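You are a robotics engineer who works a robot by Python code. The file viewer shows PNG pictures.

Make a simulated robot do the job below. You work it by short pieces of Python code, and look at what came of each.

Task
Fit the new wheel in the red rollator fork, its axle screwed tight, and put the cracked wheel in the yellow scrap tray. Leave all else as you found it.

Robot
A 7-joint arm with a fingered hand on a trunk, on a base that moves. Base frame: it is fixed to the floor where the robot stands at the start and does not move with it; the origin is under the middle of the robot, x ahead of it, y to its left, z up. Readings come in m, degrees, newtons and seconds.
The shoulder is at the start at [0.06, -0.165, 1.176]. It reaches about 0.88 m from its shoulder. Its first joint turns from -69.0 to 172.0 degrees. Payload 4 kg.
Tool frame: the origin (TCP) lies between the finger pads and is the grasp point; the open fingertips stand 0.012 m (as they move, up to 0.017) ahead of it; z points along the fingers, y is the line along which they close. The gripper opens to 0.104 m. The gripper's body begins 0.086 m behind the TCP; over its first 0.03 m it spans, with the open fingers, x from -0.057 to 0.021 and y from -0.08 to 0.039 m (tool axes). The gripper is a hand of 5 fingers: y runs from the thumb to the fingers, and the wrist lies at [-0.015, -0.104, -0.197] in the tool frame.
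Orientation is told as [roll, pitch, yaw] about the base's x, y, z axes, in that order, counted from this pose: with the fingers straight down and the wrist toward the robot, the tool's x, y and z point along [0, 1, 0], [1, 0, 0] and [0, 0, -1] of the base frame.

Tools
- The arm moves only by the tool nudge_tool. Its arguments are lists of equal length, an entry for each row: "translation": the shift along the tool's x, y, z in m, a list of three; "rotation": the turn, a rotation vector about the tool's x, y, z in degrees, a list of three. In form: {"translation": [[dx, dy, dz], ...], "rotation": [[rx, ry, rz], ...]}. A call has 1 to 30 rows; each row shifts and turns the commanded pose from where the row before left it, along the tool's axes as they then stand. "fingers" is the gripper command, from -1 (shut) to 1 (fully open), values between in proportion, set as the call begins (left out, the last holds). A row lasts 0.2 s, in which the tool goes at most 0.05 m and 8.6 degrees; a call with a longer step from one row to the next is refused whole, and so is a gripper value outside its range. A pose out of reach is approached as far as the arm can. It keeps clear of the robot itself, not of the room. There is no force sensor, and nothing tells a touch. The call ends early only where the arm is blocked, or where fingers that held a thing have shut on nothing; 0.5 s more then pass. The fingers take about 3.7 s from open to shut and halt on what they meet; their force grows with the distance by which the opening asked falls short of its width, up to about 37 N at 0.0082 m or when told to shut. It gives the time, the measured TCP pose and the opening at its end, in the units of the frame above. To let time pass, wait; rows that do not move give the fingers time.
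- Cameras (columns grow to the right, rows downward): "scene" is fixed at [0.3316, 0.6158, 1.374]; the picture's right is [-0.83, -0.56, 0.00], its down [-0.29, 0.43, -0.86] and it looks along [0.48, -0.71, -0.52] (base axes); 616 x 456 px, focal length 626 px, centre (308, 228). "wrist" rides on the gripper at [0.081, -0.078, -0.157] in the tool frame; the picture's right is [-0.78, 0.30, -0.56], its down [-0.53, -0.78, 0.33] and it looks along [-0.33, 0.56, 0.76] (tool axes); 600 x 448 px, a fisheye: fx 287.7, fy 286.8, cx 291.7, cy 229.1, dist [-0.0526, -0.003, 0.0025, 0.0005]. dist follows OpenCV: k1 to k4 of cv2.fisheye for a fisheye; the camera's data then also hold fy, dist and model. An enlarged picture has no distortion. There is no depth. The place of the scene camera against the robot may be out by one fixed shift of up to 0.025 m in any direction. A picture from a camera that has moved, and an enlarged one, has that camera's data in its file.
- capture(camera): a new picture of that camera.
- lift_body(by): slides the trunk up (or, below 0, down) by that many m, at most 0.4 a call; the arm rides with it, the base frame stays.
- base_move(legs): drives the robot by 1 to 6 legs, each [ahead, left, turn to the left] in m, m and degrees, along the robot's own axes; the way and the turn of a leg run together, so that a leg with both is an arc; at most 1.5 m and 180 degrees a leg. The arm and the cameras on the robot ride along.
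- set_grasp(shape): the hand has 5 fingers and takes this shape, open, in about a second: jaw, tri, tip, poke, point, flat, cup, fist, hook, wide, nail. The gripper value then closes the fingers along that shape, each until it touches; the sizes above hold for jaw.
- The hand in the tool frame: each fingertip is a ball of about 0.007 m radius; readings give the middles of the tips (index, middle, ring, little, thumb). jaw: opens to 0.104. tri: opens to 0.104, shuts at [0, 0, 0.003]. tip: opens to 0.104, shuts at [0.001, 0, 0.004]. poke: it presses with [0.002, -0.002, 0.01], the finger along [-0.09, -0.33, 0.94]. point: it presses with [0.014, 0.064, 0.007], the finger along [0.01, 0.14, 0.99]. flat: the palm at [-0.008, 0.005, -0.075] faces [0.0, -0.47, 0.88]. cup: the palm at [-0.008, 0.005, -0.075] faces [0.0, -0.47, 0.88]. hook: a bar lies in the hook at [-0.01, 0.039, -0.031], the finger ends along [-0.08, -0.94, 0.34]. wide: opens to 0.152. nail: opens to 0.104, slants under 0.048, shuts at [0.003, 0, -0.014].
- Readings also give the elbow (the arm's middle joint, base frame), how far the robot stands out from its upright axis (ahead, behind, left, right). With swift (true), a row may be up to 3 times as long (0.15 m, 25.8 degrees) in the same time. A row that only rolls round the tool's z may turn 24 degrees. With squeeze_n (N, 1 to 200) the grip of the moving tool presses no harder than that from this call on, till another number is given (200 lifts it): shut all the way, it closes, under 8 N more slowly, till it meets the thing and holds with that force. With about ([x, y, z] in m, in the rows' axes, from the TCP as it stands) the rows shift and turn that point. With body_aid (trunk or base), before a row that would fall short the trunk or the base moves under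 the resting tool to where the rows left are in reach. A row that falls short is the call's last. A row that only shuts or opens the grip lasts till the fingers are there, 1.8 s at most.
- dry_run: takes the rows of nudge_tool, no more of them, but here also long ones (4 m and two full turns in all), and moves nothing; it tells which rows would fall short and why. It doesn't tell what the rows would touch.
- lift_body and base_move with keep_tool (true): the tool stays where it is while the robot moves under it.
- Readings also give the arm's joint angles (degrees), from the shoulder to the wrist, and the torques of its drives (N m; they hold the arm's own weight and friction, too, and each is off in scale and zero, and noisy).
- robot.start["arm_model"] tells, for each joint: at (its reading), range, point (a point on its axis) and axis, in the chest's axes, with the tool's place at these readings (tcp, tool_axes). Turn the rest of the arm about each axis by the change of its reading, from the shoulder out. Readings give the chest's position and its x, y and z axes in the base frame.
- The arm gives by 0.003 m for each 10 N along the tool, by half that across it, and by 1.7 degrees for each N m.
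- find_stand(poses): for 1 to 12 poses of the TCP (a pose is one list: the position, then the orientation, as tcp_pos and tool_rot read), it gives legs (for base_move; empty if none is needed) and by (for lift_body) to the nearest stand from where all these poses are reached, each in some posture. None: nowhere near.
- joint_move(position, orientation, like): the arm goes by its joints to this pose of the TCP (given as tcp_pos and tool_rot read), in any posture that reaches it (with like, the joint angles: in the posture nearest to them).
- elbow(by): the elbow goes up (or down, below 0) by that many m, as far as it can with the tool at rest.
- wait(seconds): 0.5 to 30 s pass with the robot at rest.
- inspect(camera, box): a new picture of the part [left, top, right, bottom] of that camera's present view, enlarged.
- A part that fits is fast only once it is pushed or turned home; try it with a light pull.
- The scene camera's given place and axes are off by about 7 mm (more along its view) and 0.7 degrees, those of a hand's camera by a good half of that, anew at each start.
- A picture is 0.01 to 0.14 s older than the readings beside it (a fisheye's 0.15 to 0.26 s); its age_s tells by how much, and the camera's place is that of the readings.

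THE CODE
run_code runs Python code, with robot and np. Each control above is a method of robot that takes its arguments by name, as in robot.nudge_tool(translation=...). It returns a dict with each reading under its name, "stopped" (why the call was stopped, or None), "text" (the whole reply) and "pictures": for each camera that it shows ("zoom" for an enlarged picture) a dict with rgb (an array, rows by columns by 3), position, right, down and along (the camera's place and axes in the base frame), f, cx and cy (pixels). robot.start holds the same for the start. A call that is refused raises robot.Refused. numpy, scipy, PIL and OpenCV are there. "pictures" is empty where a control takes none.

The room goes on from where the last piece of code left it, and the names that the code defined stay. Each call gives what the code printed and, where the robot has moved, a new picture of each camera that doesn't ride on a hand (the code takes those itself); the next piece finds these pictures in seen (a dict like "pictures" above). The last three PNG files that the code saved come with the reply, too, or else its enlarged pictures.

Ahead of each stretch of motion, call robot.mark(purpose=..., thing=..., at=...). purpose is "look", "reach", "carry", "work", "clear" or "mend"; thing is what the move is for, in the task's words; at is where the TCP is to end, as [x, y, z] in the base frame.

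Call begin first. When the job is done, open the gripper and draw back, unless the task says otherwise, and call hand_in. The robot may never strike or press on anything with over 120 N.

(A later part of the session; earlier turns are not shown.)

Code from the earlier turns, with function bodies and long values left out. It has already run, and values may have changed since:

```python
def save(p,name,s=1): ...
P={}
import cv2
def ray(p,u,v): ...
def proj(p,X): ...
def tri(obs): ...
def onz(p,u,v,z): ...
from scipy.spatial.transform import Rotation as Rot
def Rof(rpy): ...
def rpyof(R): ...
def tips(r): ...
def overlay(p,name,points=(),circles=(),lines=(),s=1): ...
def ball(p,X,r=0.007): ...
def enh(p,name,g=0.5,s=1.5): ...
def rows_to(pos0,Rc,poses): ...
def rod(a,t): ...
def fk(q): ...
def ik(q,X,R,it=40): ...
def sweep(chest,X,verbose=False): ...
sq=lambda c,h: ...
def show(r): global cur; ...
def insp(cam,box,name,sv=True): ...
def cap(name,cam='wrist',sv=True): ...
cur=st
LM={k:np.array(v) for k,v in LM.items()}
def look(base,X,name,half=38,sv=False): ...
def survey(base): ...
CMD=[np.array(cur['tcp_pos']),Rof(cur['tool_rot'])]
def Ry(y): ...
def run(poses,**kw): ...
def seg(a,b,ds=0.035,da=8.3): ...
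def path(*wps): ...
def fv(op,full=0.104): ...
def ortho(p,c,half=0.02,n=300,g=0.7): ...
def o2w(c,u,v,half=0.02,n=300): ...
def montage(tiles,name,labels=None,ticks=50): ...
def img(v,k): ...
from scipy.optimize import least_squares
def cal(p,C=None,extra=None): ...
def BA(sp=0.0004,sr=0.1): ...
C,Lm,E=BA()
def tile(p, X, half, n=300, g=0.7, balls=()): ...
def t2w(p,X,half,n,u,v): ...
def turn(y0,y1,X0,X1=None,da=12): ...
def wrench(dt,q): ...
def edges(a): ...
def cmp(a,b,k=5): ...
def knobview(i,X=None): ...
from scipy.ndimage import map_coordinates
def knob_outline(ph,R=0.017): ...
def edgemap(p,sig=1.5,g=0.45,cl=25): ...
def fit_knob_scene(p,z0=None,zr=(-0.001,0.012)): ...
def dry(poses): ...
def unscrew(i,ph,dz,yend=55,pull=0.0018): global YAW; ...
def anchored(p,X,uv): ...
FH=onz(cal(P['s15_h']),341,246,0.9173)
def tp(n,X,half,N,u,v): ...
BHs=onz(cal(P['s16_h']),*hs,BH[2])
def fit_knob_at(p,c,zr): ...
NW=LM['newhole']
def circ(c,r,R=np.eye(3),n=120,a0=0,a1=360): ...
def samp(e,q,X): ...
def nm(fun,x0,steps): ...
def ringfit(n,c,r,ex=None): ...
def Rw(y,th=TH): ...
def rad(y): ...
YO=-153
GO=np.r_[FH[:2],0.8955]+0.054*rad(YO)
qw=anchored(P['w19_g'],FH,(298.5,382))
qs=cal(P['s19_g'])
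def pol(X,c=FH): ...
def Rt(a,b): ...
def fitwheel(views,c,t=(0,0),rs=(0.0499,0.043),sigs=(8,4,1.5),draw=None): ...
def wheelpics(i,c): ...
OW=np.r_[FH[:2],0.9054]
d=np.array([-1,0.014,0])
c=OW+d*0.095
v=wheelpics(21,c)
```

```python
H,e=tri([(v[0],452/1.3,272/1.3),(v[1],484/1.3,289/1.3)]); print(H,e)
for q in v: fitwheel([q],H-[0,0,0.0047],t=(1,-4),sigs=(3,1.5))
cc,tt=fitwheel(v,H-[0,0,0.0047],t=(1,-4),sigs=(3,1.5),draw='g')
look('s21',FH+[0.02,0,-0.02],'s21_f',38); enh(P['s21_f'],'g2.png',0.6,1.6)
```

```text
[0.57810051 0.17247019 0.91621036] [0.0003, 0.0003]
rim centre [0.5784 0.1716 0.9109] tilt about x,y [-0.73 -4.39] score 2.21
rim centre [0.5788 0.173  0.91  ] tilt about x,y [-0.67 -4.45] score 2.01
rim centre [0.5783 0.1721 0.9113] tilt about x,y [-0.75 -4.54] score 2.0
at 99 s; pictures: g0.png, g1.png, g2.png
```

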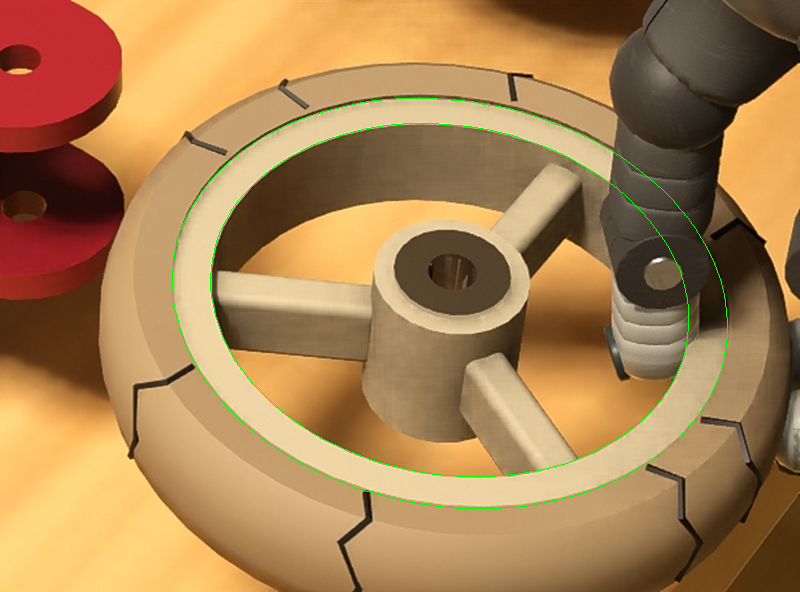

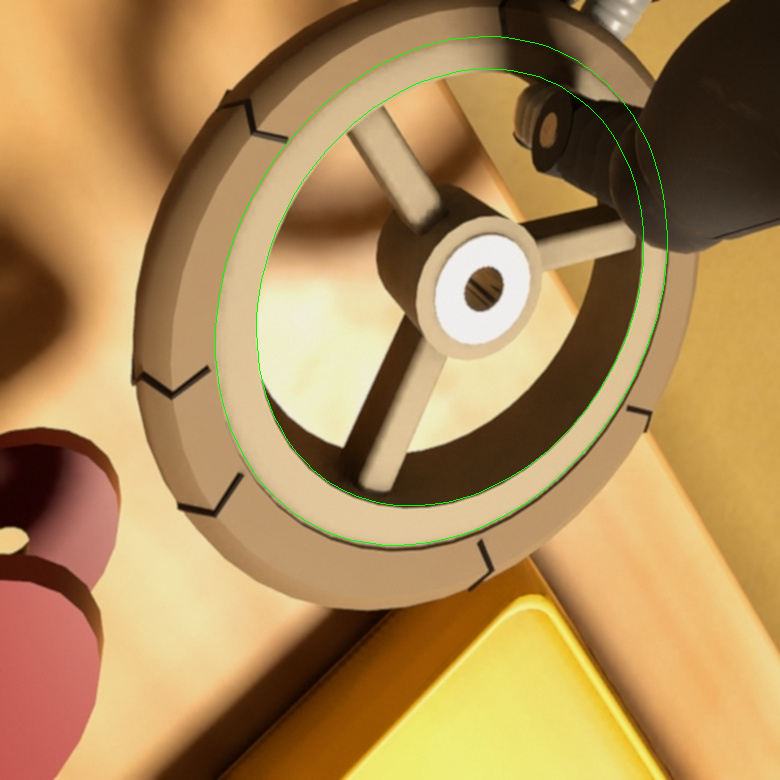

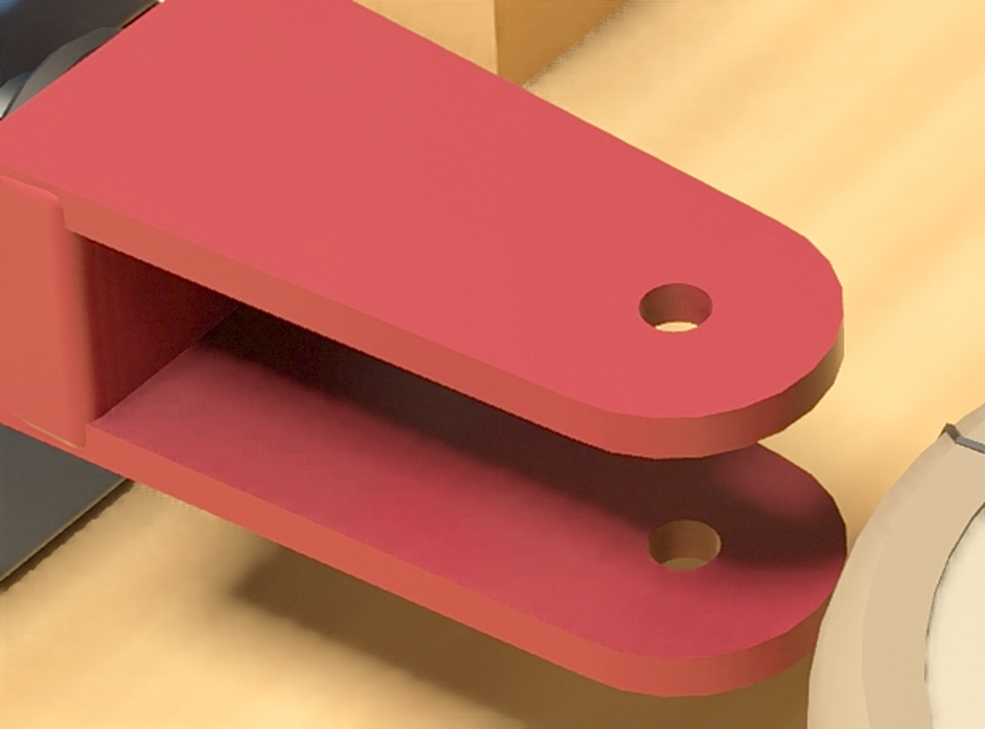

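```python
def hold(cc,tt):
    global WC,WN
    n=Rt(*tt)[:,2]; WC=CMD[1].T@(cc-0.0104*n-CMD[0]); WN=CMD[1].T@n; print('wheel in tool',WC.round(4),WN.round(3))
def wpose(c,yaw,dip=0):
    R=Rw(yaw,16); n=R@WN; t=np.array([0,0,1.])*np.cos(np.radians(dip))-rad(yaw)*np.sin(np.radians(dip))
    a=np.cross(n,t); R=Rot.from_rotvec(a/np.linalg.norm(a)*np.arcsin(np.linalg.norm(a))).as_matrix()@R
    return (np.array(c)-R@WC,R)
hold(cc,tt)
TC=np.array([0.698,0.376,0.8455])
wps=[wpose([0.585,0.22,0.905],-150)+(0.02,),wpose([0.615,0.30,0.905],-143,2)+(0.028,),wpose([0.675,0.362,0.897],-137,5)+(0.028,),wpose(TC+[0,0,0.04],-135,6)+(0.015,)]
print(wps[-1][0],rpyof(wps[-1][1]))
run(path(*wps)); print(cur['fingertips'])
cap('w22'); q=cal(P['w22'])
sqr=np.array([[0.607,0.285,0.857],[0.772,0.285,0.857],[0.772,0.451,0.857],[0.607,0.451,0.857],[0.607,0.285,0.857]]); sq2=np.vstack([np.linspace(sqr[i],sqr[i+1],12) for i in range(4)])
overlay(q,'w22.png',lines=[sq2,circ(np.r_[TC[:2],0.857],0.0625)],s=1.8)
```

```text
wheel in tool [-0.002  -0.0506  0.0137] [-0.048 -0.28  -0.959]
[0.66232023 0.33775427 0.88986594] [  -2.74425933   10.28051335 -135.91081318]
t 102.1 pos [0.663, 0.3386, 0.889] rot [-2.6, 10.1, -135.8] open 0.0146 stop None
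  q [84.7, -13.4, -97.0, 56.5, -77.4, 105.4, 26.1] tau [18.48, -0.51, 6.67, 2.15, 0.22, 0.48, -0.27] elbow [0.5804, 0.1015, 1.1475] chest [0.1979, 0.1648, 1.1795]
  err mm [ 0.7  0.8 -0.9] deg [-0.2  0.   0.1]
[[0.01, 0.0141, 0.0038], [-0.01, 0.012, 0.0041], [-0.0253, -0.0041, -0.0651], [-0.0375, -0.0045, -0.071], [-0.0004, -0.017, 0.0029]]
at 102 s; pictures: scene, w22.png
```

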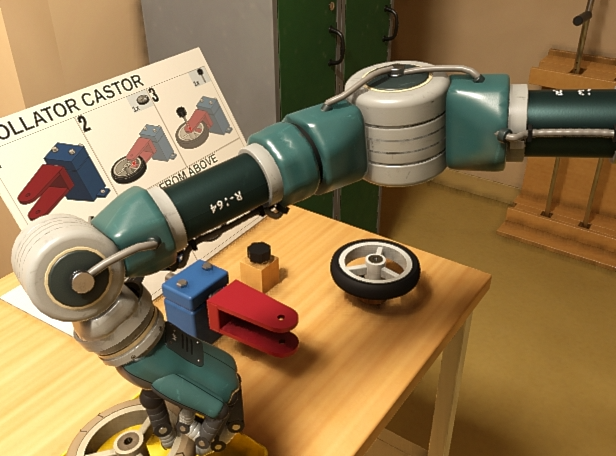

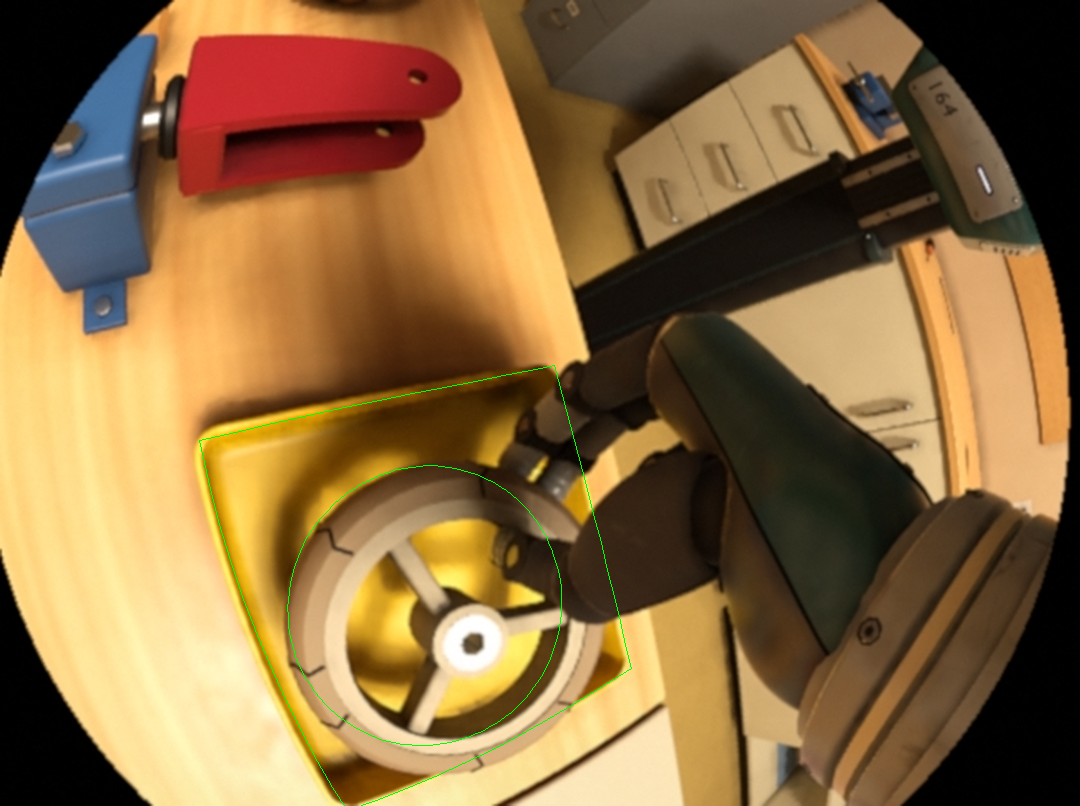

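```python
run(path(wpose(TC+[0,-0.001,0.008],-135,6)+(0.012,),wpose(TC+[0,-0.001,0],-135,6)+(0.004,))); print(cur['fingertips'])
up=CMD[0]+[0,0,0.05]
robot.mark(purpose='clear',thing='cracked wheel',at=up.tolist())
run([tuple(CMD)],fingers=fv(0.033))
run(path((up,CMD[1],0.017)))
cap('w23')
montage([[ortho(cal(P[n],extra=ex),NW-[0,0,0.009],0.07,400) for n,ex in (('w0b',E['w0']),('s0b',None))]],'m1.png')
```

```text
t 103.7 pos [0.6627, 0.3378, 0.8485] rot [-2.6, 10.3, -135.9] open 0.0147 stop None
  q [81.1, -14.1, -99.5, 54.4, -79.6, 102.3, 24.5] tau [18.15, -2.12, 6.84, 0.83, 0.14, 0.27, -0.27] elbow [0.5707, 0.1019, 1.1241] chest [0.1977, 0.1647, 1.1795]
  err mm [ 0.4  1.  -1.4] deg [-0.1 -0.1 -0. ]
[[0.01, 0.0141, 0.0038], [-0.01, 0.012, 0.0041], [-0.0253, -0.0041, -0.0651], [-0.0375, -0.0045, -0.071], [0.0002, -0.0168, 0.002]]
t 105.2 pos [0.6627, 0.3382, 0.8484] rot [-2.6, 10.3, -135.9] open 0.0334 stop None
  q [81.1, -14.1, -99.5, 54.4, -79.7, 102.3, 24.5] tau [18.13, -1.76, 5.93, 2.19, 0.24, 0.5, -0.29] elbow [0.5707, 0.1019, 1.1241] chest [0.1977, 0.1647, 1.1795]
  err mm [ 0.4  1.4 -1.5] deg [-0.1 -0.1 -0. ]
t 106.3 pos [0.6625, 0.3375, 0.8986] rot [-2.6, 10.3, -135.9] open 0.0332 stop None
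  q [85.6, -12.8, -96.4, 57.8, -76.8, 105.9, 26.9] tau [18.73, -0.06, 6.9, 1.55, 0.21, 0.61, -0.27] elbow [0.5808, 0.0941, 1.156] chest [0.1976, 0.1647, 1.1795]
  err mm [ 0.2  0.7 -1.3] deg [-0.1 -0.1 -0. ]
at 106 s; pictures: scene, w23.png, m1.png
```

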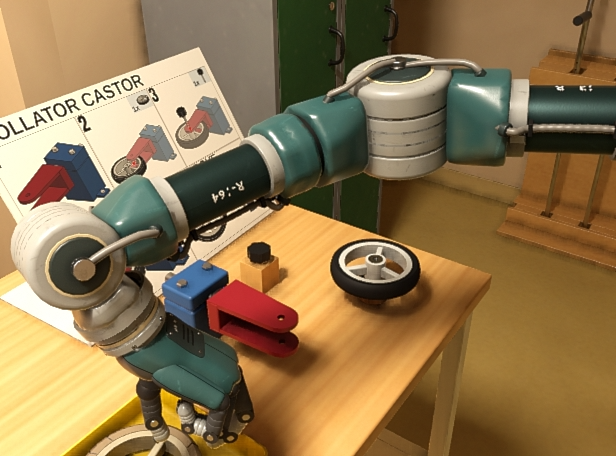

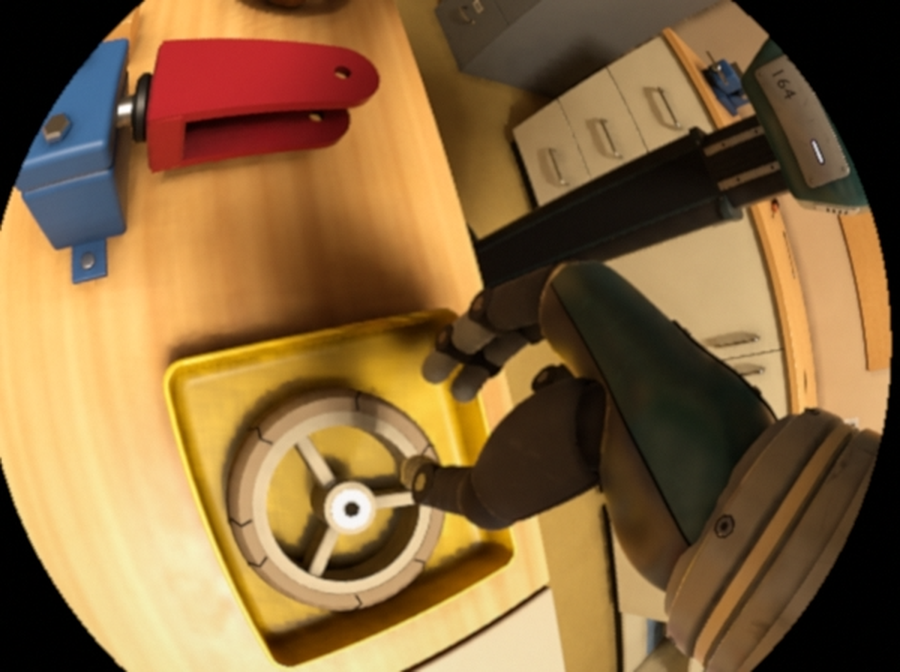

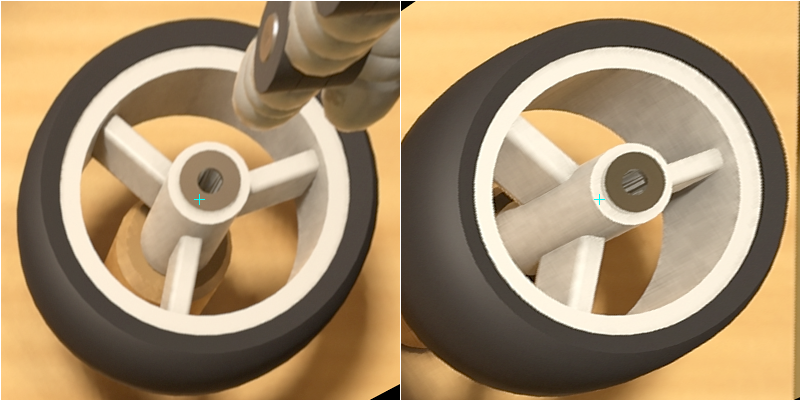

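```python
YN=-145; THN=18
cN,_=fitwheel([cal(P['s0b']),cal(P['w0b'],extra=E['w0']),cal(P['w1_new'],extra=E['w1'])],NW-[0,0,0.0047],sigs=(3,1.5))
GN=np.r_[cN[:2],0.875]+0.0535*rad(YN); print(GN)
robot.mark(purpose='reach',thing='new wheel',at=GN.tolist())
pre=(GN+[0,0,0.03],Rw(YN,THN))
run(path((np.array([0.635,0.27,0.945]),Rw(-138,12),0.035),(np.array([0.615,0.12,0.955]),Rw(-141,15),0.04),(np.array([0.617,-0.02,0.935]),Rw(-144,17),0.04),pre+(0.02,),pre),fingers=fv(0.033))
cap('w24',sv=False); cap('s24','scene',False); look('s24',GN+[0.02,0,0.01],'s24_g',50,True); look('w24',GN+[0.03,0.01,0.015],'w24_g',70,True)
save(P['w19_newhole'],'g2.png')
```

```text
rim centre [ 0.6646 -0.0306  0.8849] tilt about x,y [0.13 0.02] score 2.77
[ 0.62078984 -0.06127874  0.875     ]
t 110.2 pos [0.6215, -0.0588, 0.9041] rot [-0.2, 17.9, -144.9] open 0.0332 stop None
  q [95.6, 56.8, -105.9, 114.3, -84.8, 96.3, 21.7] tau [13.67, -1.44, 7.77, 1.37, 0.24, 0.41, -0.29] elbow [0.4556, -0.2765, 1.1892] chest [0.1963, 0.1606, 1.1763]
  err mm [ 0.7  2.5 -0.9] deg [0.1 0.2 0.2]
at 110 s; pictures: scene, s24_g.png, w24_g.png, g2.png
```

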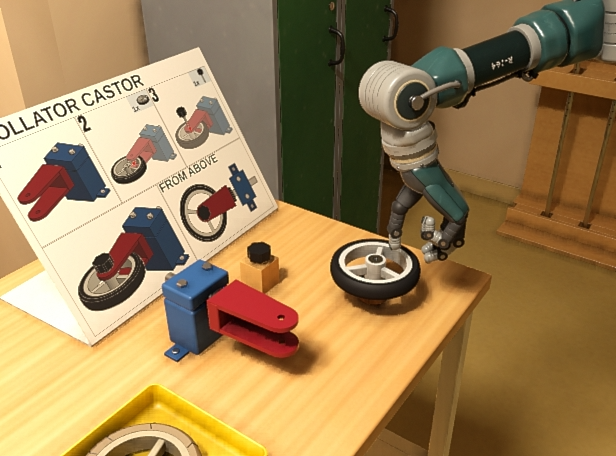

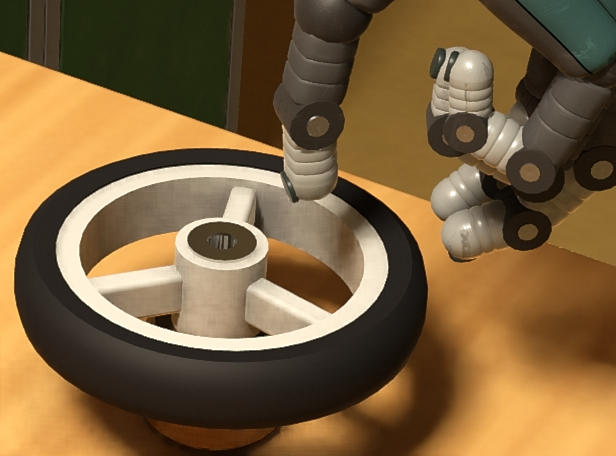

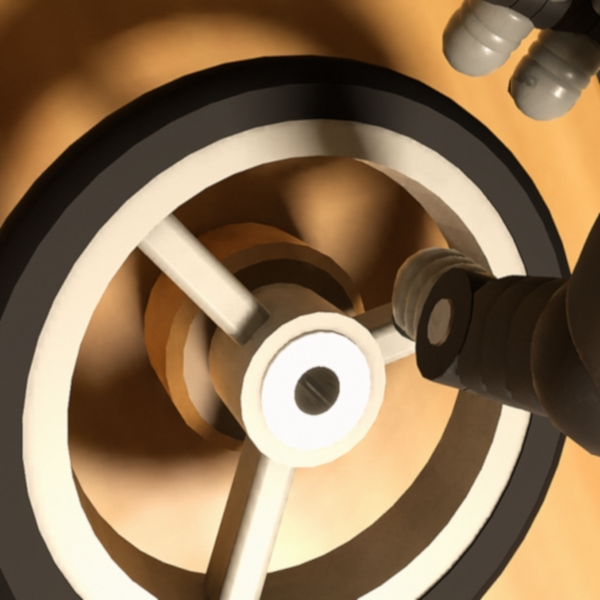

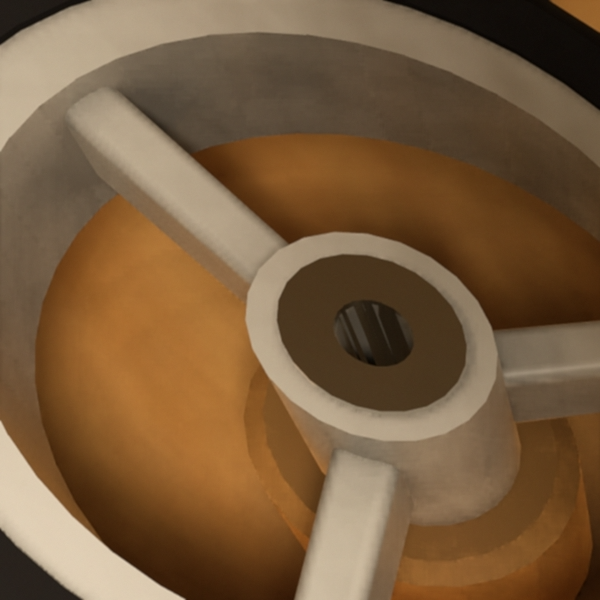

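```python
qw=anchored(P['w24_g'],NW,(317.5,390)); qs=cal(P['s24_g'])
rr=[]
for a,b in (((310,172),(436,290)),((466,234),(544,86)),((454,198),(476,42))):
    X,e=tri([(qs,*a),(qw,*b)]); print(pol(X,NW),e); rr.append(X)
mid=0.5*rr[0]+0.25*(rr[1]+rr[2]); want=np.r_[cN[:2],0.8745]+0.0517*rad(YN); dlt=want-mid; print(dlt)
assert np.linalg.norm(dlt-[0,0,-0.03])<0.005
GN=CMD[0]+dlt
run(path((GN,Rw(YN,THN),0.008)))
run([tuple(CMD)],fingers=-1,squeeze_n=20); print(cur['fingertips'])
v=wheelpics(25,cN); fitwheel(v[:1],cN,sigs=(3,1.5))
robot.mark(purpose='carry',thing='new wheel',at=(np.r_[FH[:2],0.896]+0.052*rad(-153)).tolist())
run(path((GN+[0,0,0.022],Rw(YN,THN),0.006),(GN+[0,0,0.022],Rw(YN,THN)))); print(cur['fingertips'])
c=cN+[0,0,0.022]; v=wheelpics(26,c)
for q in v: fitwheel([q],c,sigs=(8,3,1.5))
cc,tt=fitwheel(v,c,sigs=(8,3,1.5),draw='g')
```

```text
anchor shift mm [ 0.7 -0.2 -0.2]
(np.float64(25.3), np.float64(-145.0), np.float64(0.9141)) [0.0002, 0.0002]
(np.float64(71.9), np.float64(-152.4), np.float64(0.8976)) [0.0003, 0.0003]
(np.float64(71.2), np.float64(-137.8), np.float64(0.8985)) [0.0004, 0.0004]
[-0.0028326  -0.00208412 -0.03156875]
t 111.4 pos [0.6181, -0.0624, 0.8746] rot [-0.2, 17.9, -144.9] open 0.0332 stop None
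  q [92.3, 57.2, -107.2, 114.2, -88.1, 93.3, 21.6] tau [12.45, -0.42, 7.06, 1.69, 0.2, 0.41, -0.17] elbow [0.4531, -0.2744, 1.1793] chest [0.1962, 0.1605, 1.1763]
  err mm [0.1 1.  1.2] deg [0.1 0.2 0.2]
t 113.1 pos [0.6166, -0.0626, 0.8731] rot [-0.2, 17.7, -144.9] open 0.0114 stop None
  q [92.2, 57.1, -107.3, 114.1, -88.1, 93.4, 21.6] tau [13.18, -0.96, 8.06, 1.64, 0.27, 0.44, -0.24] elbow [0.4587, -0.2775, 1.1768] chest [0.1965, 0.1604, 1.1763]
  err mm [-1.4  0.8 -0.3] deg [-0.   0.4  0.2]
[[0.0082, 0.0114, 0.0037], [-0.0082, 0.0118, 0.0051], [-0.0241, -0.0083, -0.0609], [-0.0361, -0.0079, -0.0668], [0.0003, -0.0167, 0.0031]]
rim centre [ 0.669  -0.0404  0.8779] tilt about x,y [ 0.03 -4.38] score 1.93
t 114.3 pos [0.6179, -0.0623, 0.8957] rot [-0.2, 17.7, -144.9] open 0.0111 stop None
  q [94.2, 57.6, -105.8, 114.7, -85.9, 96.0, 21.6] tau [13.84, -0.95, 7.75, 1.37, 0.12, 0.46, -0.22] elbow [0.4508, -0.2767, 1.1864] chest [0.1964, 0.1604, 1.1763]
  err mm [-0.1  1.1  0.3] deg [-0.   0.4  0.2]
[[0.0093, 0.0111, 0.0048], [-0.0082, 0.0118, 0.0051], [-0.0255, -0.0053, -0.0652], [-0.0368, -0.0051, -0.07], [0.0003, -0.0167, 0.0031]]
rim centre [ 0.6638 -0.0305  0.9095] tilt about x,y [ 2.57 -2.39] score 2.73
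rim centre [ 0.6631 -0.0322  0.9092] tilt about x,y [ 1.71 -2.25] score 2.54
rim centre [ 0.6635 -0.0319  0.9089] tilt about x,y [ 1.92 -1.7 ] score 2.33
at 114 s; pictures: scene, g0.png, g1.png
```

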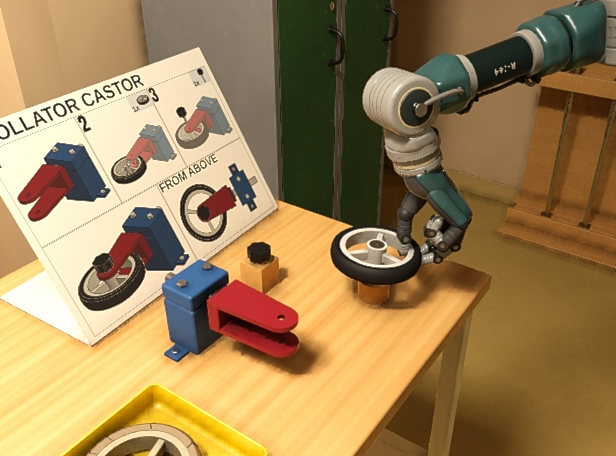

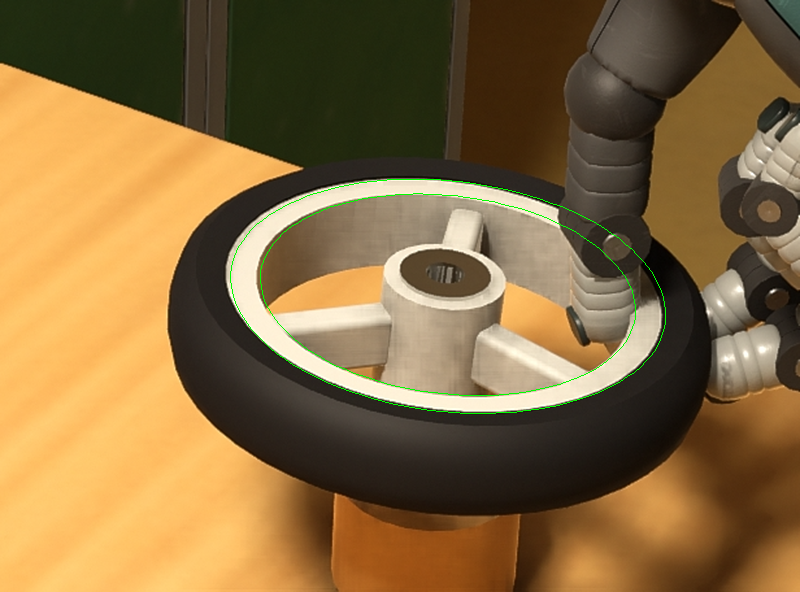

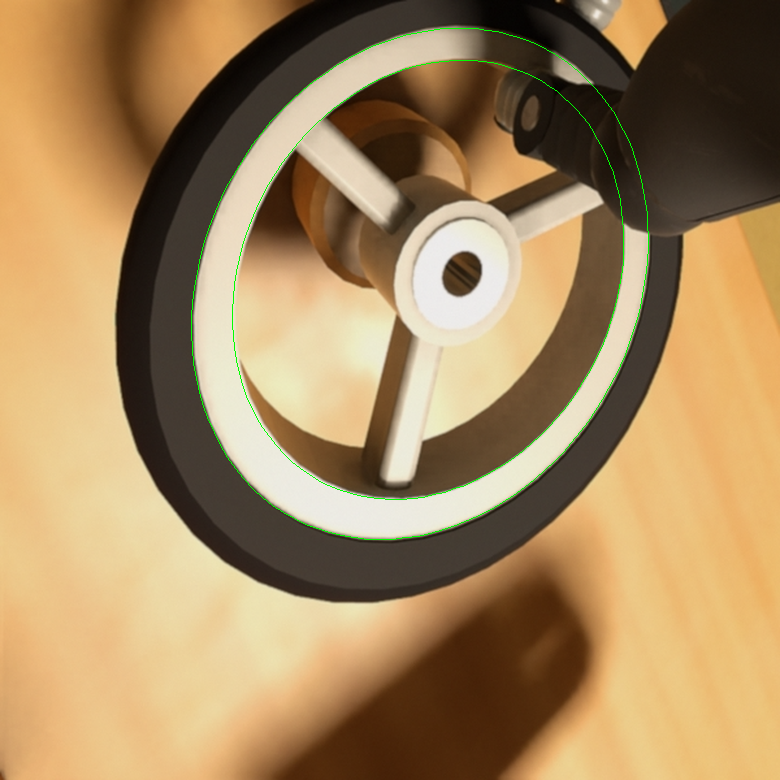

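```python
hold(np.array([0.6637,-0.0308,0.9093]),np.array([2.2,-2.3]))
YF=-150; ZM=0.8957
def FC(s,dy=0,dz=0): return np.r_[FH[:2],ZM]+d*s+[0,dy,dz]
e_=wpose(FC(0.088),YF)
run(path(wpose([0.615,0.01,0.901],-146)+(0.02,),wpose([0.582,0.10,0.898],-148)+(0.028,),wpose(FC(0.095,-0.015),YF)+(0.02,),e_+(0.009,),e_)); print(cur['fingertips'])
def line(a,b,n=25,s0=0.05,s1=0.95): return np.array(a)+np.outer(np.linspace(s0,s1,n),np.array(b)-a)
fa=179.2
fkR=np.r_[LM['fkR'][:2],0.9173]; fkL=np.r_[LM['fkL'][:2],0.9173]
FORK=[circ(FH,0.0044,n=30),circ(FH,0.0199,n=40,a0=fa-85,a1=fa+85),line(FH+0.02*rad(fa+88),fkR),line(FH+0.02*rad(fa-88),fkL),line(fkR,fkL)]
c=FC(0.088)+[0,0,0.0104]; v=wheelpics(27,c)
for q in v: fitwheel([q],c,sigs=(8,3,1.5))
look('w27',FH+[0.04,0,0],'w27_f',80); overlay(cal(P['w27_f']),'g1.png',lines=FORK,s=1.4); overlay(cal(P['s21_f']),'g0.png',lines=FORK+[circ(FH-[0,0,0.038],0.0044),circ(FH-[0,0,0.038],0.02),circ(FH-[0,0,0.006],0.02)],s=1.6)
look('s27',FH+[-0.04,0,-0.02],'s27_f',60,True);
```

```text
wheel in tool [-0.0005 -0.055   0.0142] [ 0.008 -0.256 -0.967]
t 117.3 pos [0.5382, 0.1424, 0.8985] rot [0.5, 14.6, -149.7] open 0.0114 stop None
  q [90.5, 25.9, -102.0, 118.5, -75.8, 90.4, 61.2] tau [16.05, 0.27, 7.44, 2.18, 0.33, 0.24, -0.15] elbow [0.5712, -0.1313, 1.1745] chest [0.1972, 0.164, 1.1765]
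  err mm [-1.5  0.4  3.2] deg [-0.1  0.2  0.2]
[[0.0093, 0.0111, 0.0048], [-0.0082, 0.0118, 0.0051], [-0.0255, -0.0048, -0.0653], [-0.0368, -0.0051, -0.07], [-0.0002, -0.017, 0.0024]]
rim centre [0.5861 0.1701 0.9071] tilt about x,y [ 0.59 -0.37] score 2.77
rim centre [0.5873 0.1696 0.9068] tilt about x,y [ 0.16 -0.55] score 2.59
Traceback (most recent call last):
  File "code44", line 13, in <module>
    look('w27',FH+[0.04,0,0],'w27_f',80); overlay(cal(P['w27_f']),'g1.png',lines=FORK,s=1.4); overlay(cal(P['s21_f']),'g0.png',lines=FORK+[circ(FH-[0,0,0.038],0.0044),circ(FH-[0,0,0.038],0.02),circ(FH-[0,0,0.006],0.02)],s=1.6)
                                                      ~^^^^^^^^^
KeyError: 'w27_f'
at 117 s; pictures: scene, 335_zoom.png, 336_zoom.png, 337_zoom.png
```

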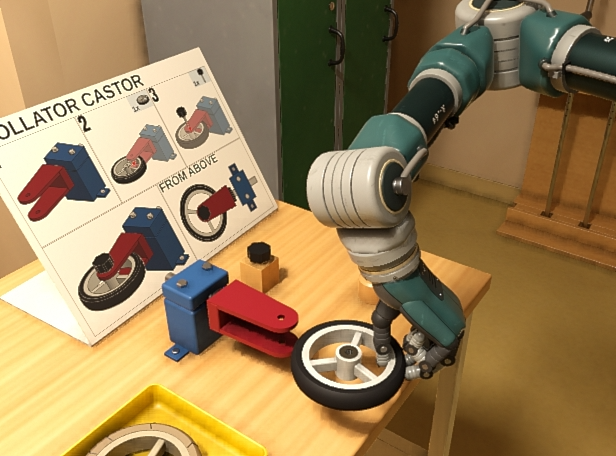

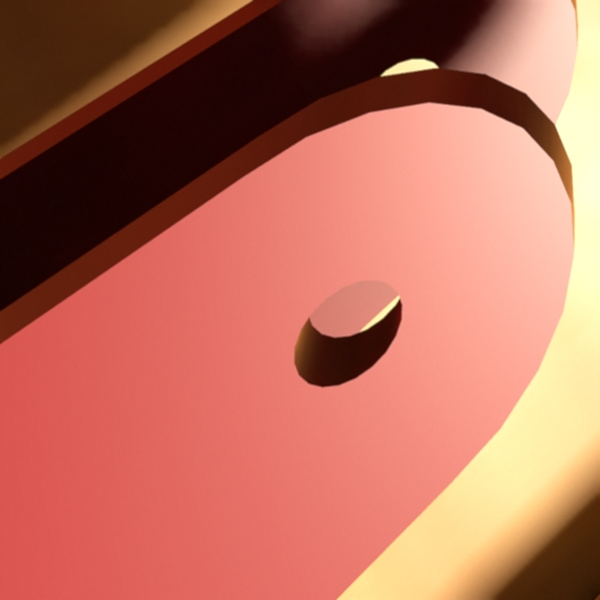

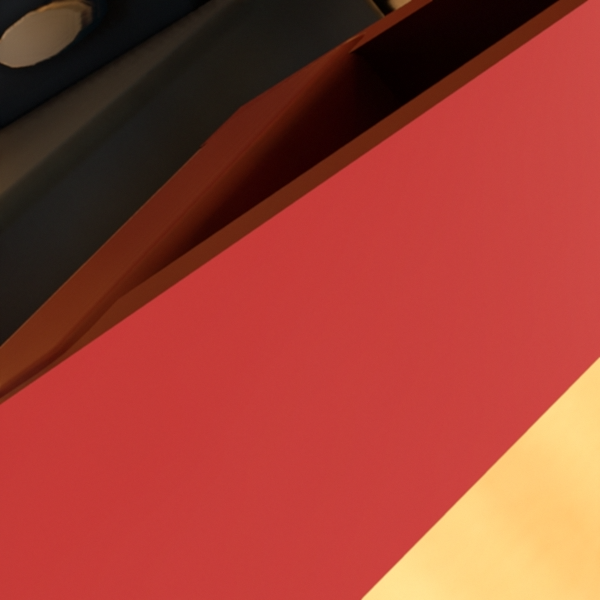

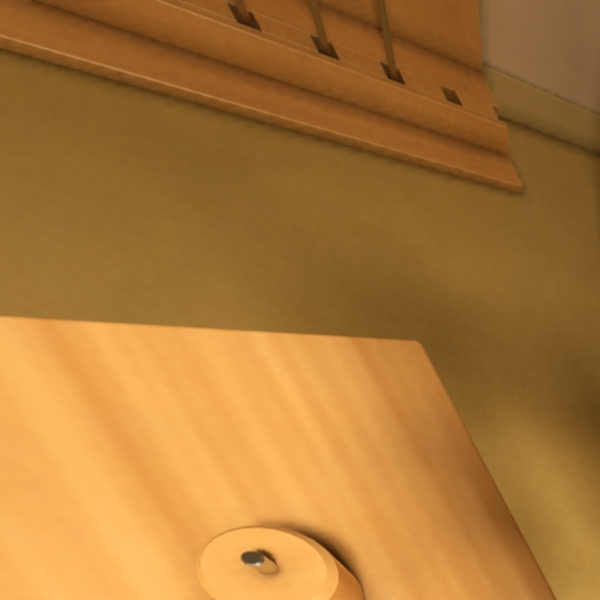

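```python
hold(np.array([0.5866,0.1699,0.9069]),np.array([0.4,-0.45]))
e_=wpose(FC(0.039),YF)
run(path(e_+(0.008,),e_,e_)); print(cur['fingertips'])
def track(q,curves_fn,x0,prior,rng=(10,5,3),g=0.7,pol_=None):
    a=cv2.GaussianBlur((255*(q['rgb']/255.)**g).astype(np.float32),(0,0),1.0); x=np.array(x0,float); H,W=a.shape[:2]
    for r in rng:
        UV=[];N=[];Wt=[]
        for ci,C_ in enumerate(curves_fn(x)):
            uv=proj(q,C_); t=np.gradient(uv,axis=0); t/=np.linalg.norm(t,axis=1)[:,None]; n=np.stack([-t[:,1],t[:,0]],1)
            s=np.arange(-r-1,r+1.01,0.25); S=uv[:,None]+n[:,None]*s[None,:,None]
            I=np.stack([map_coordinates(a[...,k],[S[...,1],S[...,0]],order=1) for k in range(3)],-1)
            D=I[:,8:]-I[:,:-8]; G_=np.linalg.norm(D,axis=2); j=G_.argmax(1); m=G_.max(1)
            ok=(m>10)&(j>0)&(j<G_.shape[1]-1)&(uv[:,0]>r+2)&(uv[:,0]<W-r-3)&(uv[:,1]>r+2)&(uv[:,1]<H-r-3)
            UV.append(uv+n*s[4:-4][j][:,None]);N.append(n);Wt.append(ok*np.sqrt(np.minimum(m,60)/60))
        UV,N,Wt=np.vstack(UV),np.vstack(N),np.concatenate(Wt)
        res=lambda y,UV=UV,N=N,Wt=Wt:((proj(q,np.vstack(curves_fn(y)))-UV)*N).sum(1)*Wt
        s=least_squares(lambda y:np.r_[res(y),(y-x0)/prior],x,loss='cauchy',f_scale=1.0); x=s.x
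    return x,res,int((np.abs(res(x))[Wt>0]<1).sum())
def wcurves(c): 
    def f(x):
        R=Rt(*x[3:5]); cc=c+x[:3]/1000
        return [circ(cc,0.0499,R),circ(cc,0.04295,R),circ(cc+R[:,2]*0.0047,0.0102,R,60),circ(cc+R[:,2]*0.0047,0.0042,R,30)]
    return f
FORK2=FORK+[circ(FH-[0,0,0.006],0.0199,n=30,a0=fa-85,a1=fa+85),circ(FH-[0,0,0.038],0.0199,n=30,a0=fa-85,a1=fa+85)]
def fixcam(name,curves=FORK,rng=(25,10,4)):
    q=cal(P[name]); x,res,n=track(q,lambda x:[C_-x/1000 for C_ in curves],np.zeros(3),np.ones(3)*1.0,rng); print('  cam shift',x.round(2),n); return x/1000
def measure(i,c,t=(0,0)):
    look(f'w{i}',FH,f'w{i}_f',90); sh=fixcam(f'w{i}_f',rng=(12,6,3))
    qs=cal(P[f's{i}_g']); qw=cal(P[f'w{i}_g']); qw['position']=qw['position']+sh; rs=[]
    c,t=fitwheel([qs,qw],c,t,sigs=(4,1.5))
    for q in (qs,qw):
        x,res,n=track(q,wcurves(c),np.r_[0,0,0,t],np.ones(5)*5,(5,3,2)); print('  single',(c+x[:3]/1000).round(4),x[3:].round(2),n); rs.append(res)
    x=least_squares(lambda y:np.r_[rs[0](y),rs[1](y)],x,loss='cauchy').x; cc=c+x[:3]/1000; print('JOINT',cc.round(4),x[3:].round(2),'rel hole mm',((cc-FH)*1000).round(1)[:2],'above rest mm',round((cc[2]-0.9054)*1000,1))
    for k,q in enumerate((qs,qw)): overlay(q,f'g{k}.png',lines=wcurves(c)(x)+FORK,s=1.5)
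    return cc,x[3:]
c=FC(0.039)+[0,0,0.0104]; v=wheelpics(28,c); fixcam('s21_f',rng=(8,4,3)); cc,tt=measure(28,c)
look('s28',FH+[-0.025,0,-0.02],'s28_z',38); enh(P['s28_z'],'g2.png',0.7,1.7)
```

```text
wheel in tool [-0.0007 -0.0532  0.0129] [ 0.011 -0.246 -0.969]
t 119.2 pos [0.5896, 0.1412, 0.8949] rot [0.6, 14.2, -149.8] open 0.0114 stop None
  q [90.4, 24.8, -101.7, 108.5, -75.5, 93.3, 52.7] tau [16.75, -0.73, 7.77, 2.08, 0.21, 0.33, -0.2] elbow [0.5717, -0.1255, 1.175] chest [0.1974, 0.1638, 1.1765]
  err mm [-1.  -1.  -0.2] deg [-0.   0.1  0. ]
[[0.0093, 0.0111, 0.0048], [-0.0082, 0.0118, 0.0051], [-0.0255, -0.0048, -0.0653], [-0.0368, -0.0051, -0.07], [-0.0002, -0.017, 0.0024]]
  cam shift [ 0.8  -1.   -1.19] 123
  cam shift [-0.99  0.19 -1.97] 80
rim centre [0.6379 0.1695 0.9045] tilt about x,y [-0.02 -0.04] score 2.21
  single [0.6371 0.1707 0.9059] [ 0.23 -0.03] 215
  single [0.6378 0.1696 0.9043] [-0.13 -0.38] 225
JOINT [0.6379 0.1695 0.9045] [-0.12 -0.12] rel hole mm [-38.7  -0.2] above rest mm -0.9
at 119 s; pictures: scene, g0.png, g1.png, g2.png
```

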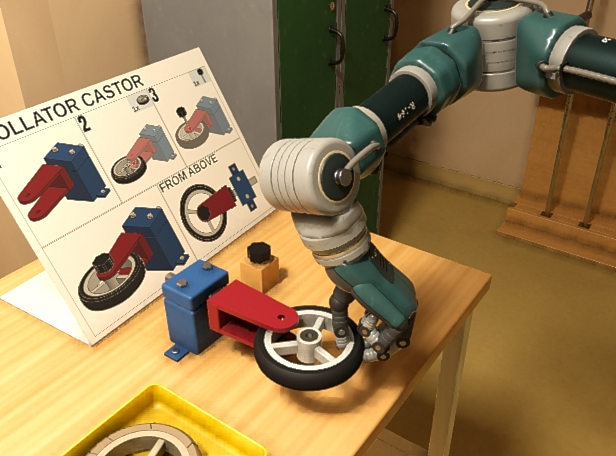

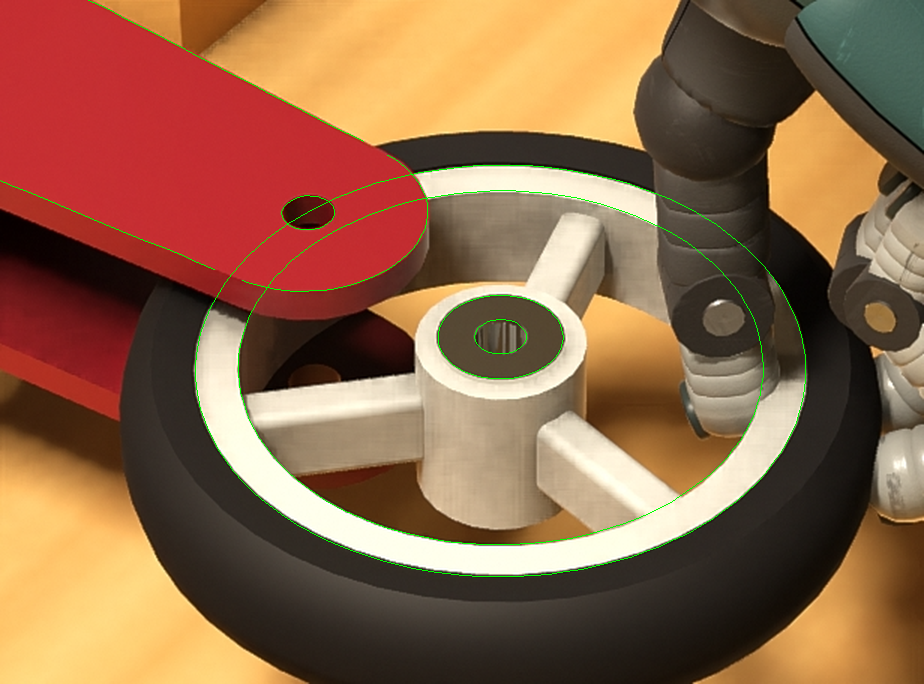

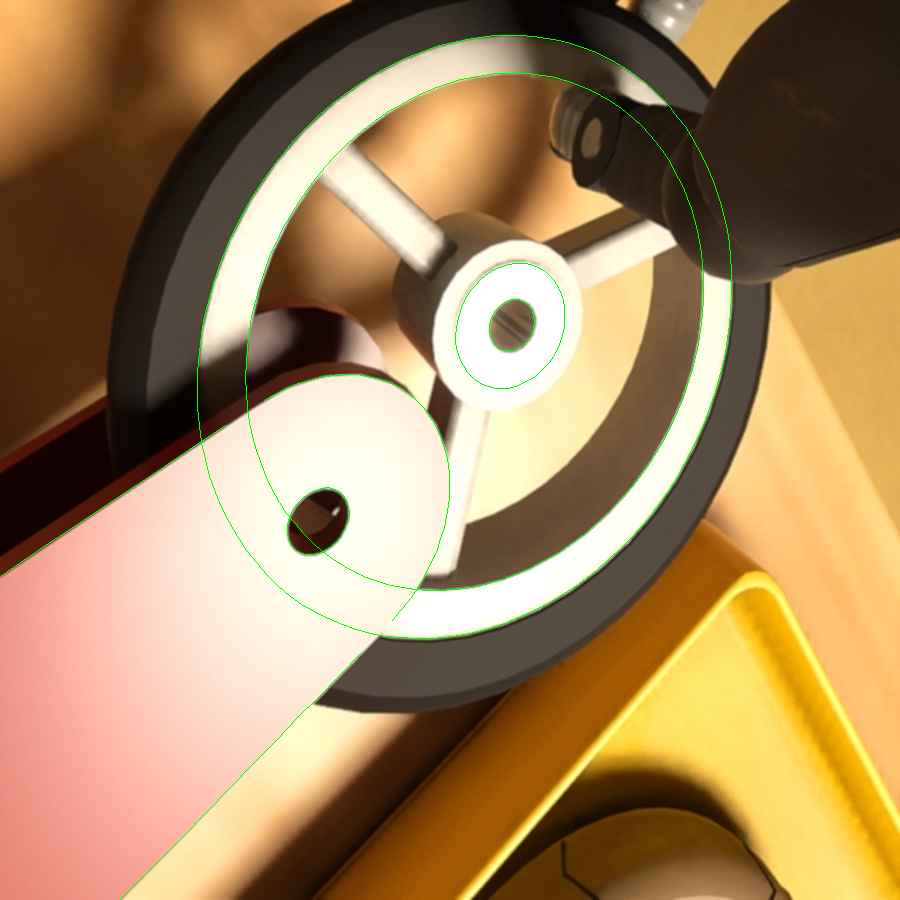

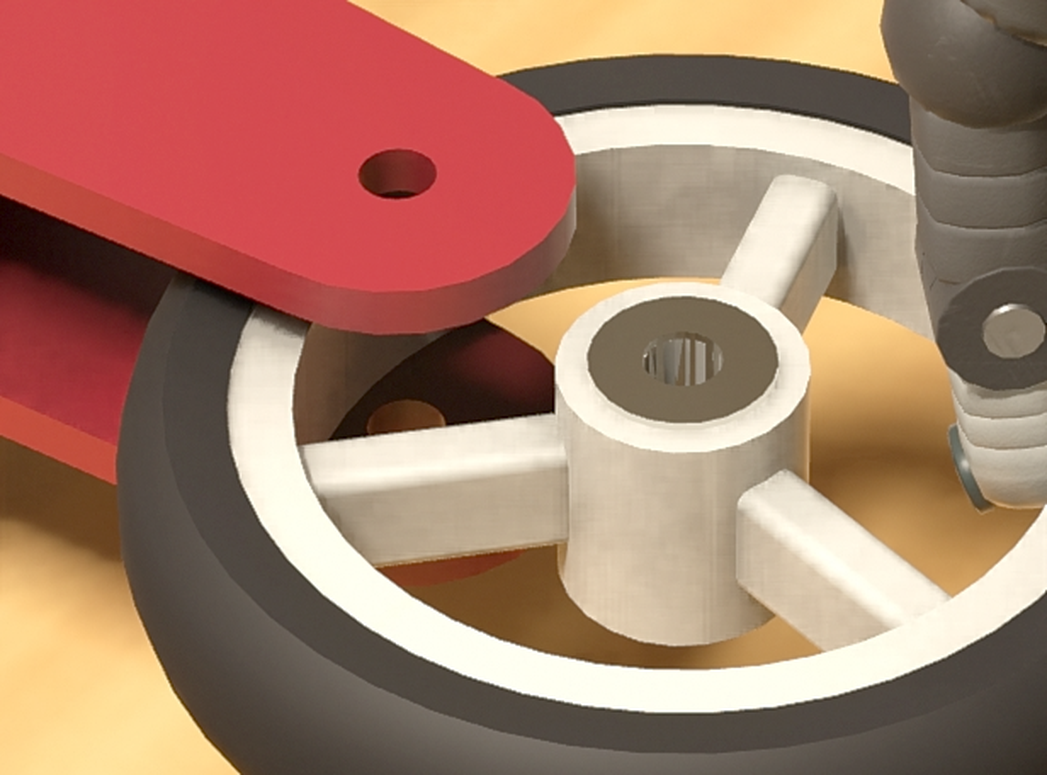

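```python
q=cal(P['s28_z']); fr=-np.array([*(cc-q['position'])[:2],0]); fr/=np.linalg.norm(fr)
def zat(q,xy,u,v): o,dd=ray(q,u,v); t=((xy-o[:2])@dd[:2])/(dd[:2]@dd[:2]); return round(o[2]+t*dd[2],4)
print('hub edge top/bottom',zat(q,(cc+fr*0.0138)[:2],683/1.7,451/1.7),zat(q,(cc+fr*0.0138)[:2],688/1.7,645/1.7))
q=cal(P['s21_f']); print('fork',[zat(q,(FH+fr*0.02)[:2],u/1.6,v_/1.6) for u,v_ in ((676,418),(677,459),(684,658),(685,696))],zat(q,FH[:2],676/1.6,307/1.6),zat(q,FH[:2],684.5/1.6,545/1.6))
Rh=CMD[1].copy(); A=CMD[0]+[0.002,0.0004,0.0015]; B=A-d*0.009
run(path((A,Rh),(B,Rh,0.003),(B,Rh))); print(cur['fingertips'])
c=cc+[0.011,0.0003,0.0015]; v=wheelpics(29,c); cc,tt=measure(29,c)
```

```text
hub edge top/bottom 0.9081 0.8799
fork [np.float64(0.9173), np.float64(0.9111), np.float64(0.8802), np.float64(0.8741)] 0.9173 0.8801
t 120.5 pos [0.6008, 0.1432, 0.8981] rot [0.6, 14.2, -149.8] open 0.0107 stop None
  q [90.5, 24.3, -101.4, 106.1, -75.4, 94.0, 50.9] tau [16.99, -0.72, 8.06, 1.84, 0.32, 0.44, -0.19] elbow [0.5708, -0.1226, 1.1756] chest [0.1974, 0.1637, 1.1765]
  err mm [-0.8  0.7  1.5] deg [-0.   0.1  0. ]
[[0.0093, 0.0111, 0.0048], [-0.0086, 0.0112, 0.0037], [-0.0255, -0.0048, -0.0653], [-0.0368, -0.0051, -0.07], [0.0011, -0.0165, 0.0034]]
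  cam shift [-2.21  1.41 -1.56] 93
rim centre [0.6511 0.1681 0.9053] tilt about x,y [0.09 1.5 ] score 2.05
  single [0.6507 0.1695 0.9067] [0.47 0.71] 192
  single [0.6505 0.1676 0.9056] [0.64 0.77] 213
JOINT [0.6511 0.1681 0.9053] [0.06 1.7 ] rel hole mm [-25.5  -1.6] above rest mm -0.1
at 121 s; pictures: scene, g0.png, g1.png
```

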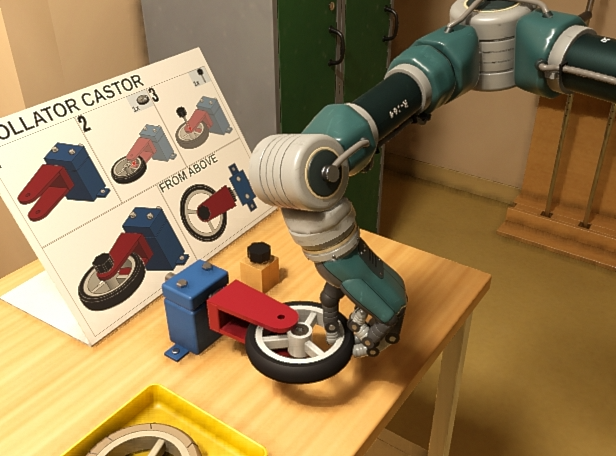

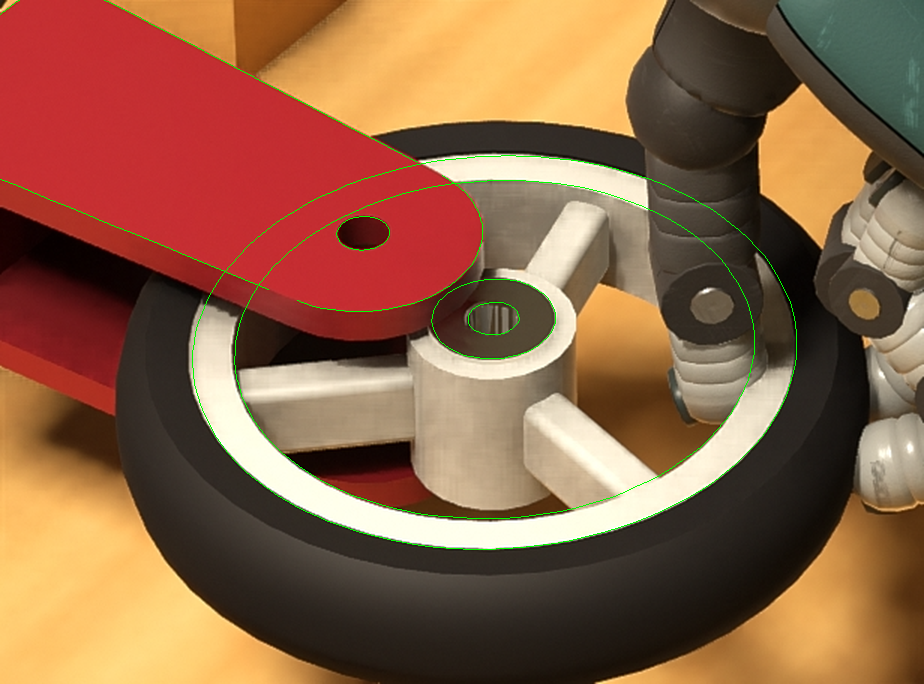

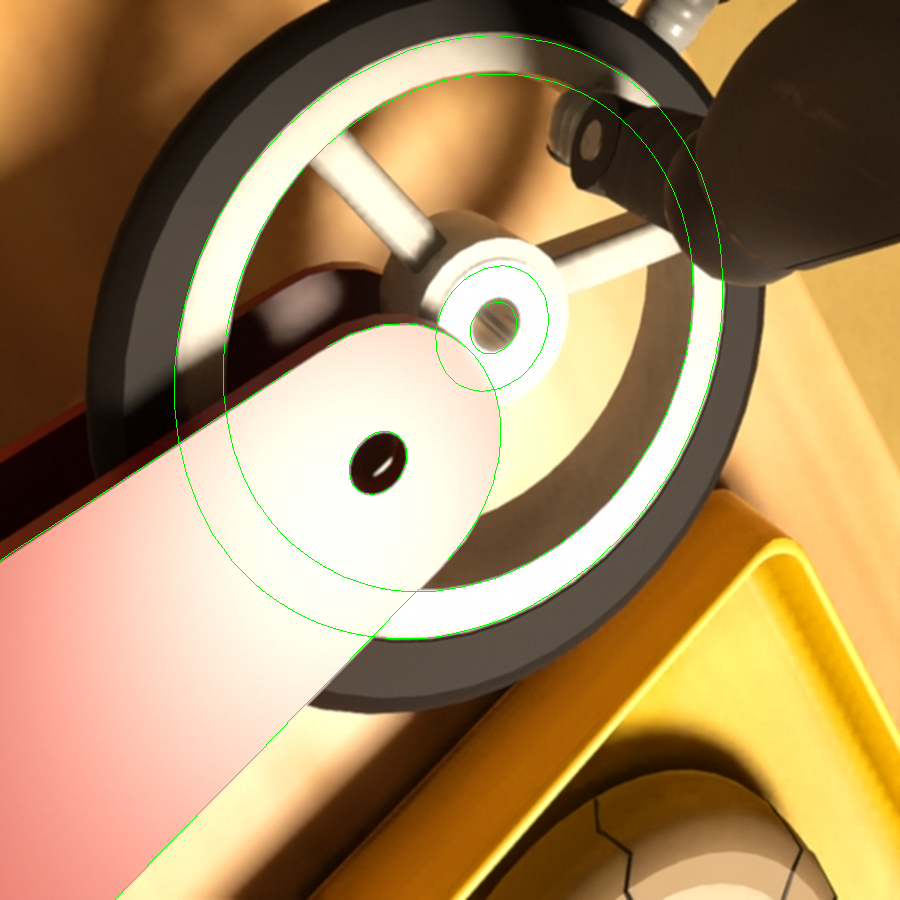

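```python
B=CMD[0]+[0.0215,0.0005,-0.0005]
run(path((B,Rh,0.004),(B,Rh),(B,Rh))); print(cur['fingertips'])
def wcurves(c): 
    def f(x):
        R=Rt(*x[3:5]); cc=c+x[:3]/1000
        return [circ(cc,0.0499,R,a0=35,a1=325),circ(cc,0.04295,R,a0=40,a1=320)]
    return f
c=np.array([0.6507,0.169,0.906])+[0.0215,0.0005,-0.0002]; v=wheelpics(30,c); cc,tt=measure(30,c); enh(P['w30_h'],'g2.png',0.8,1)
```

```text
t 122.2 pos [0.6225, 0.1418, 0.8977] rot [0.6, 14.2, -149.8] open 0.0101 stop None
  q [90.5, 23.6, -101.3, 101.8, -75.6, 94.9, 47.5] tau [17.29, -0.09, 8.62, 1.68, 0.23, 0.42, -0.17] elbow [0.5724, -0.1174, 1.1759] chest [0.1974, 0.1638, 1.1765]
  err mm [-0.6 -1.2  1.6] deg [-0.   0.1  0. ]
[[0.0093, 0.0111, 0.0048], [-0.0096, 0.0109, 0.0049], [-0.0255, -0.0048, -0.0653], [-0.0368, -0.0051, -0.07], [-0.0008, -0.017, 0.0035]]
  cam shift [-0.72  2.1  -0.65] 100
rim centre [0.6717 0.1693 0.9055] tilt about x,y [-0.34  0.32] score 2.12
  single [0.6711 0.1703 0.9066] [0.   0.13] 171
  single [0.6715 0.1695 0.9049] [-0.23 -0.15] 188
JOINT [0.6717 0.1693 0.9055] [-0.44  0.25] rel hole mm [-4.9 -0.3] above rest mm 0.1
at 122 s; pictures: scene, g0.png, g1.png, g2.png
```

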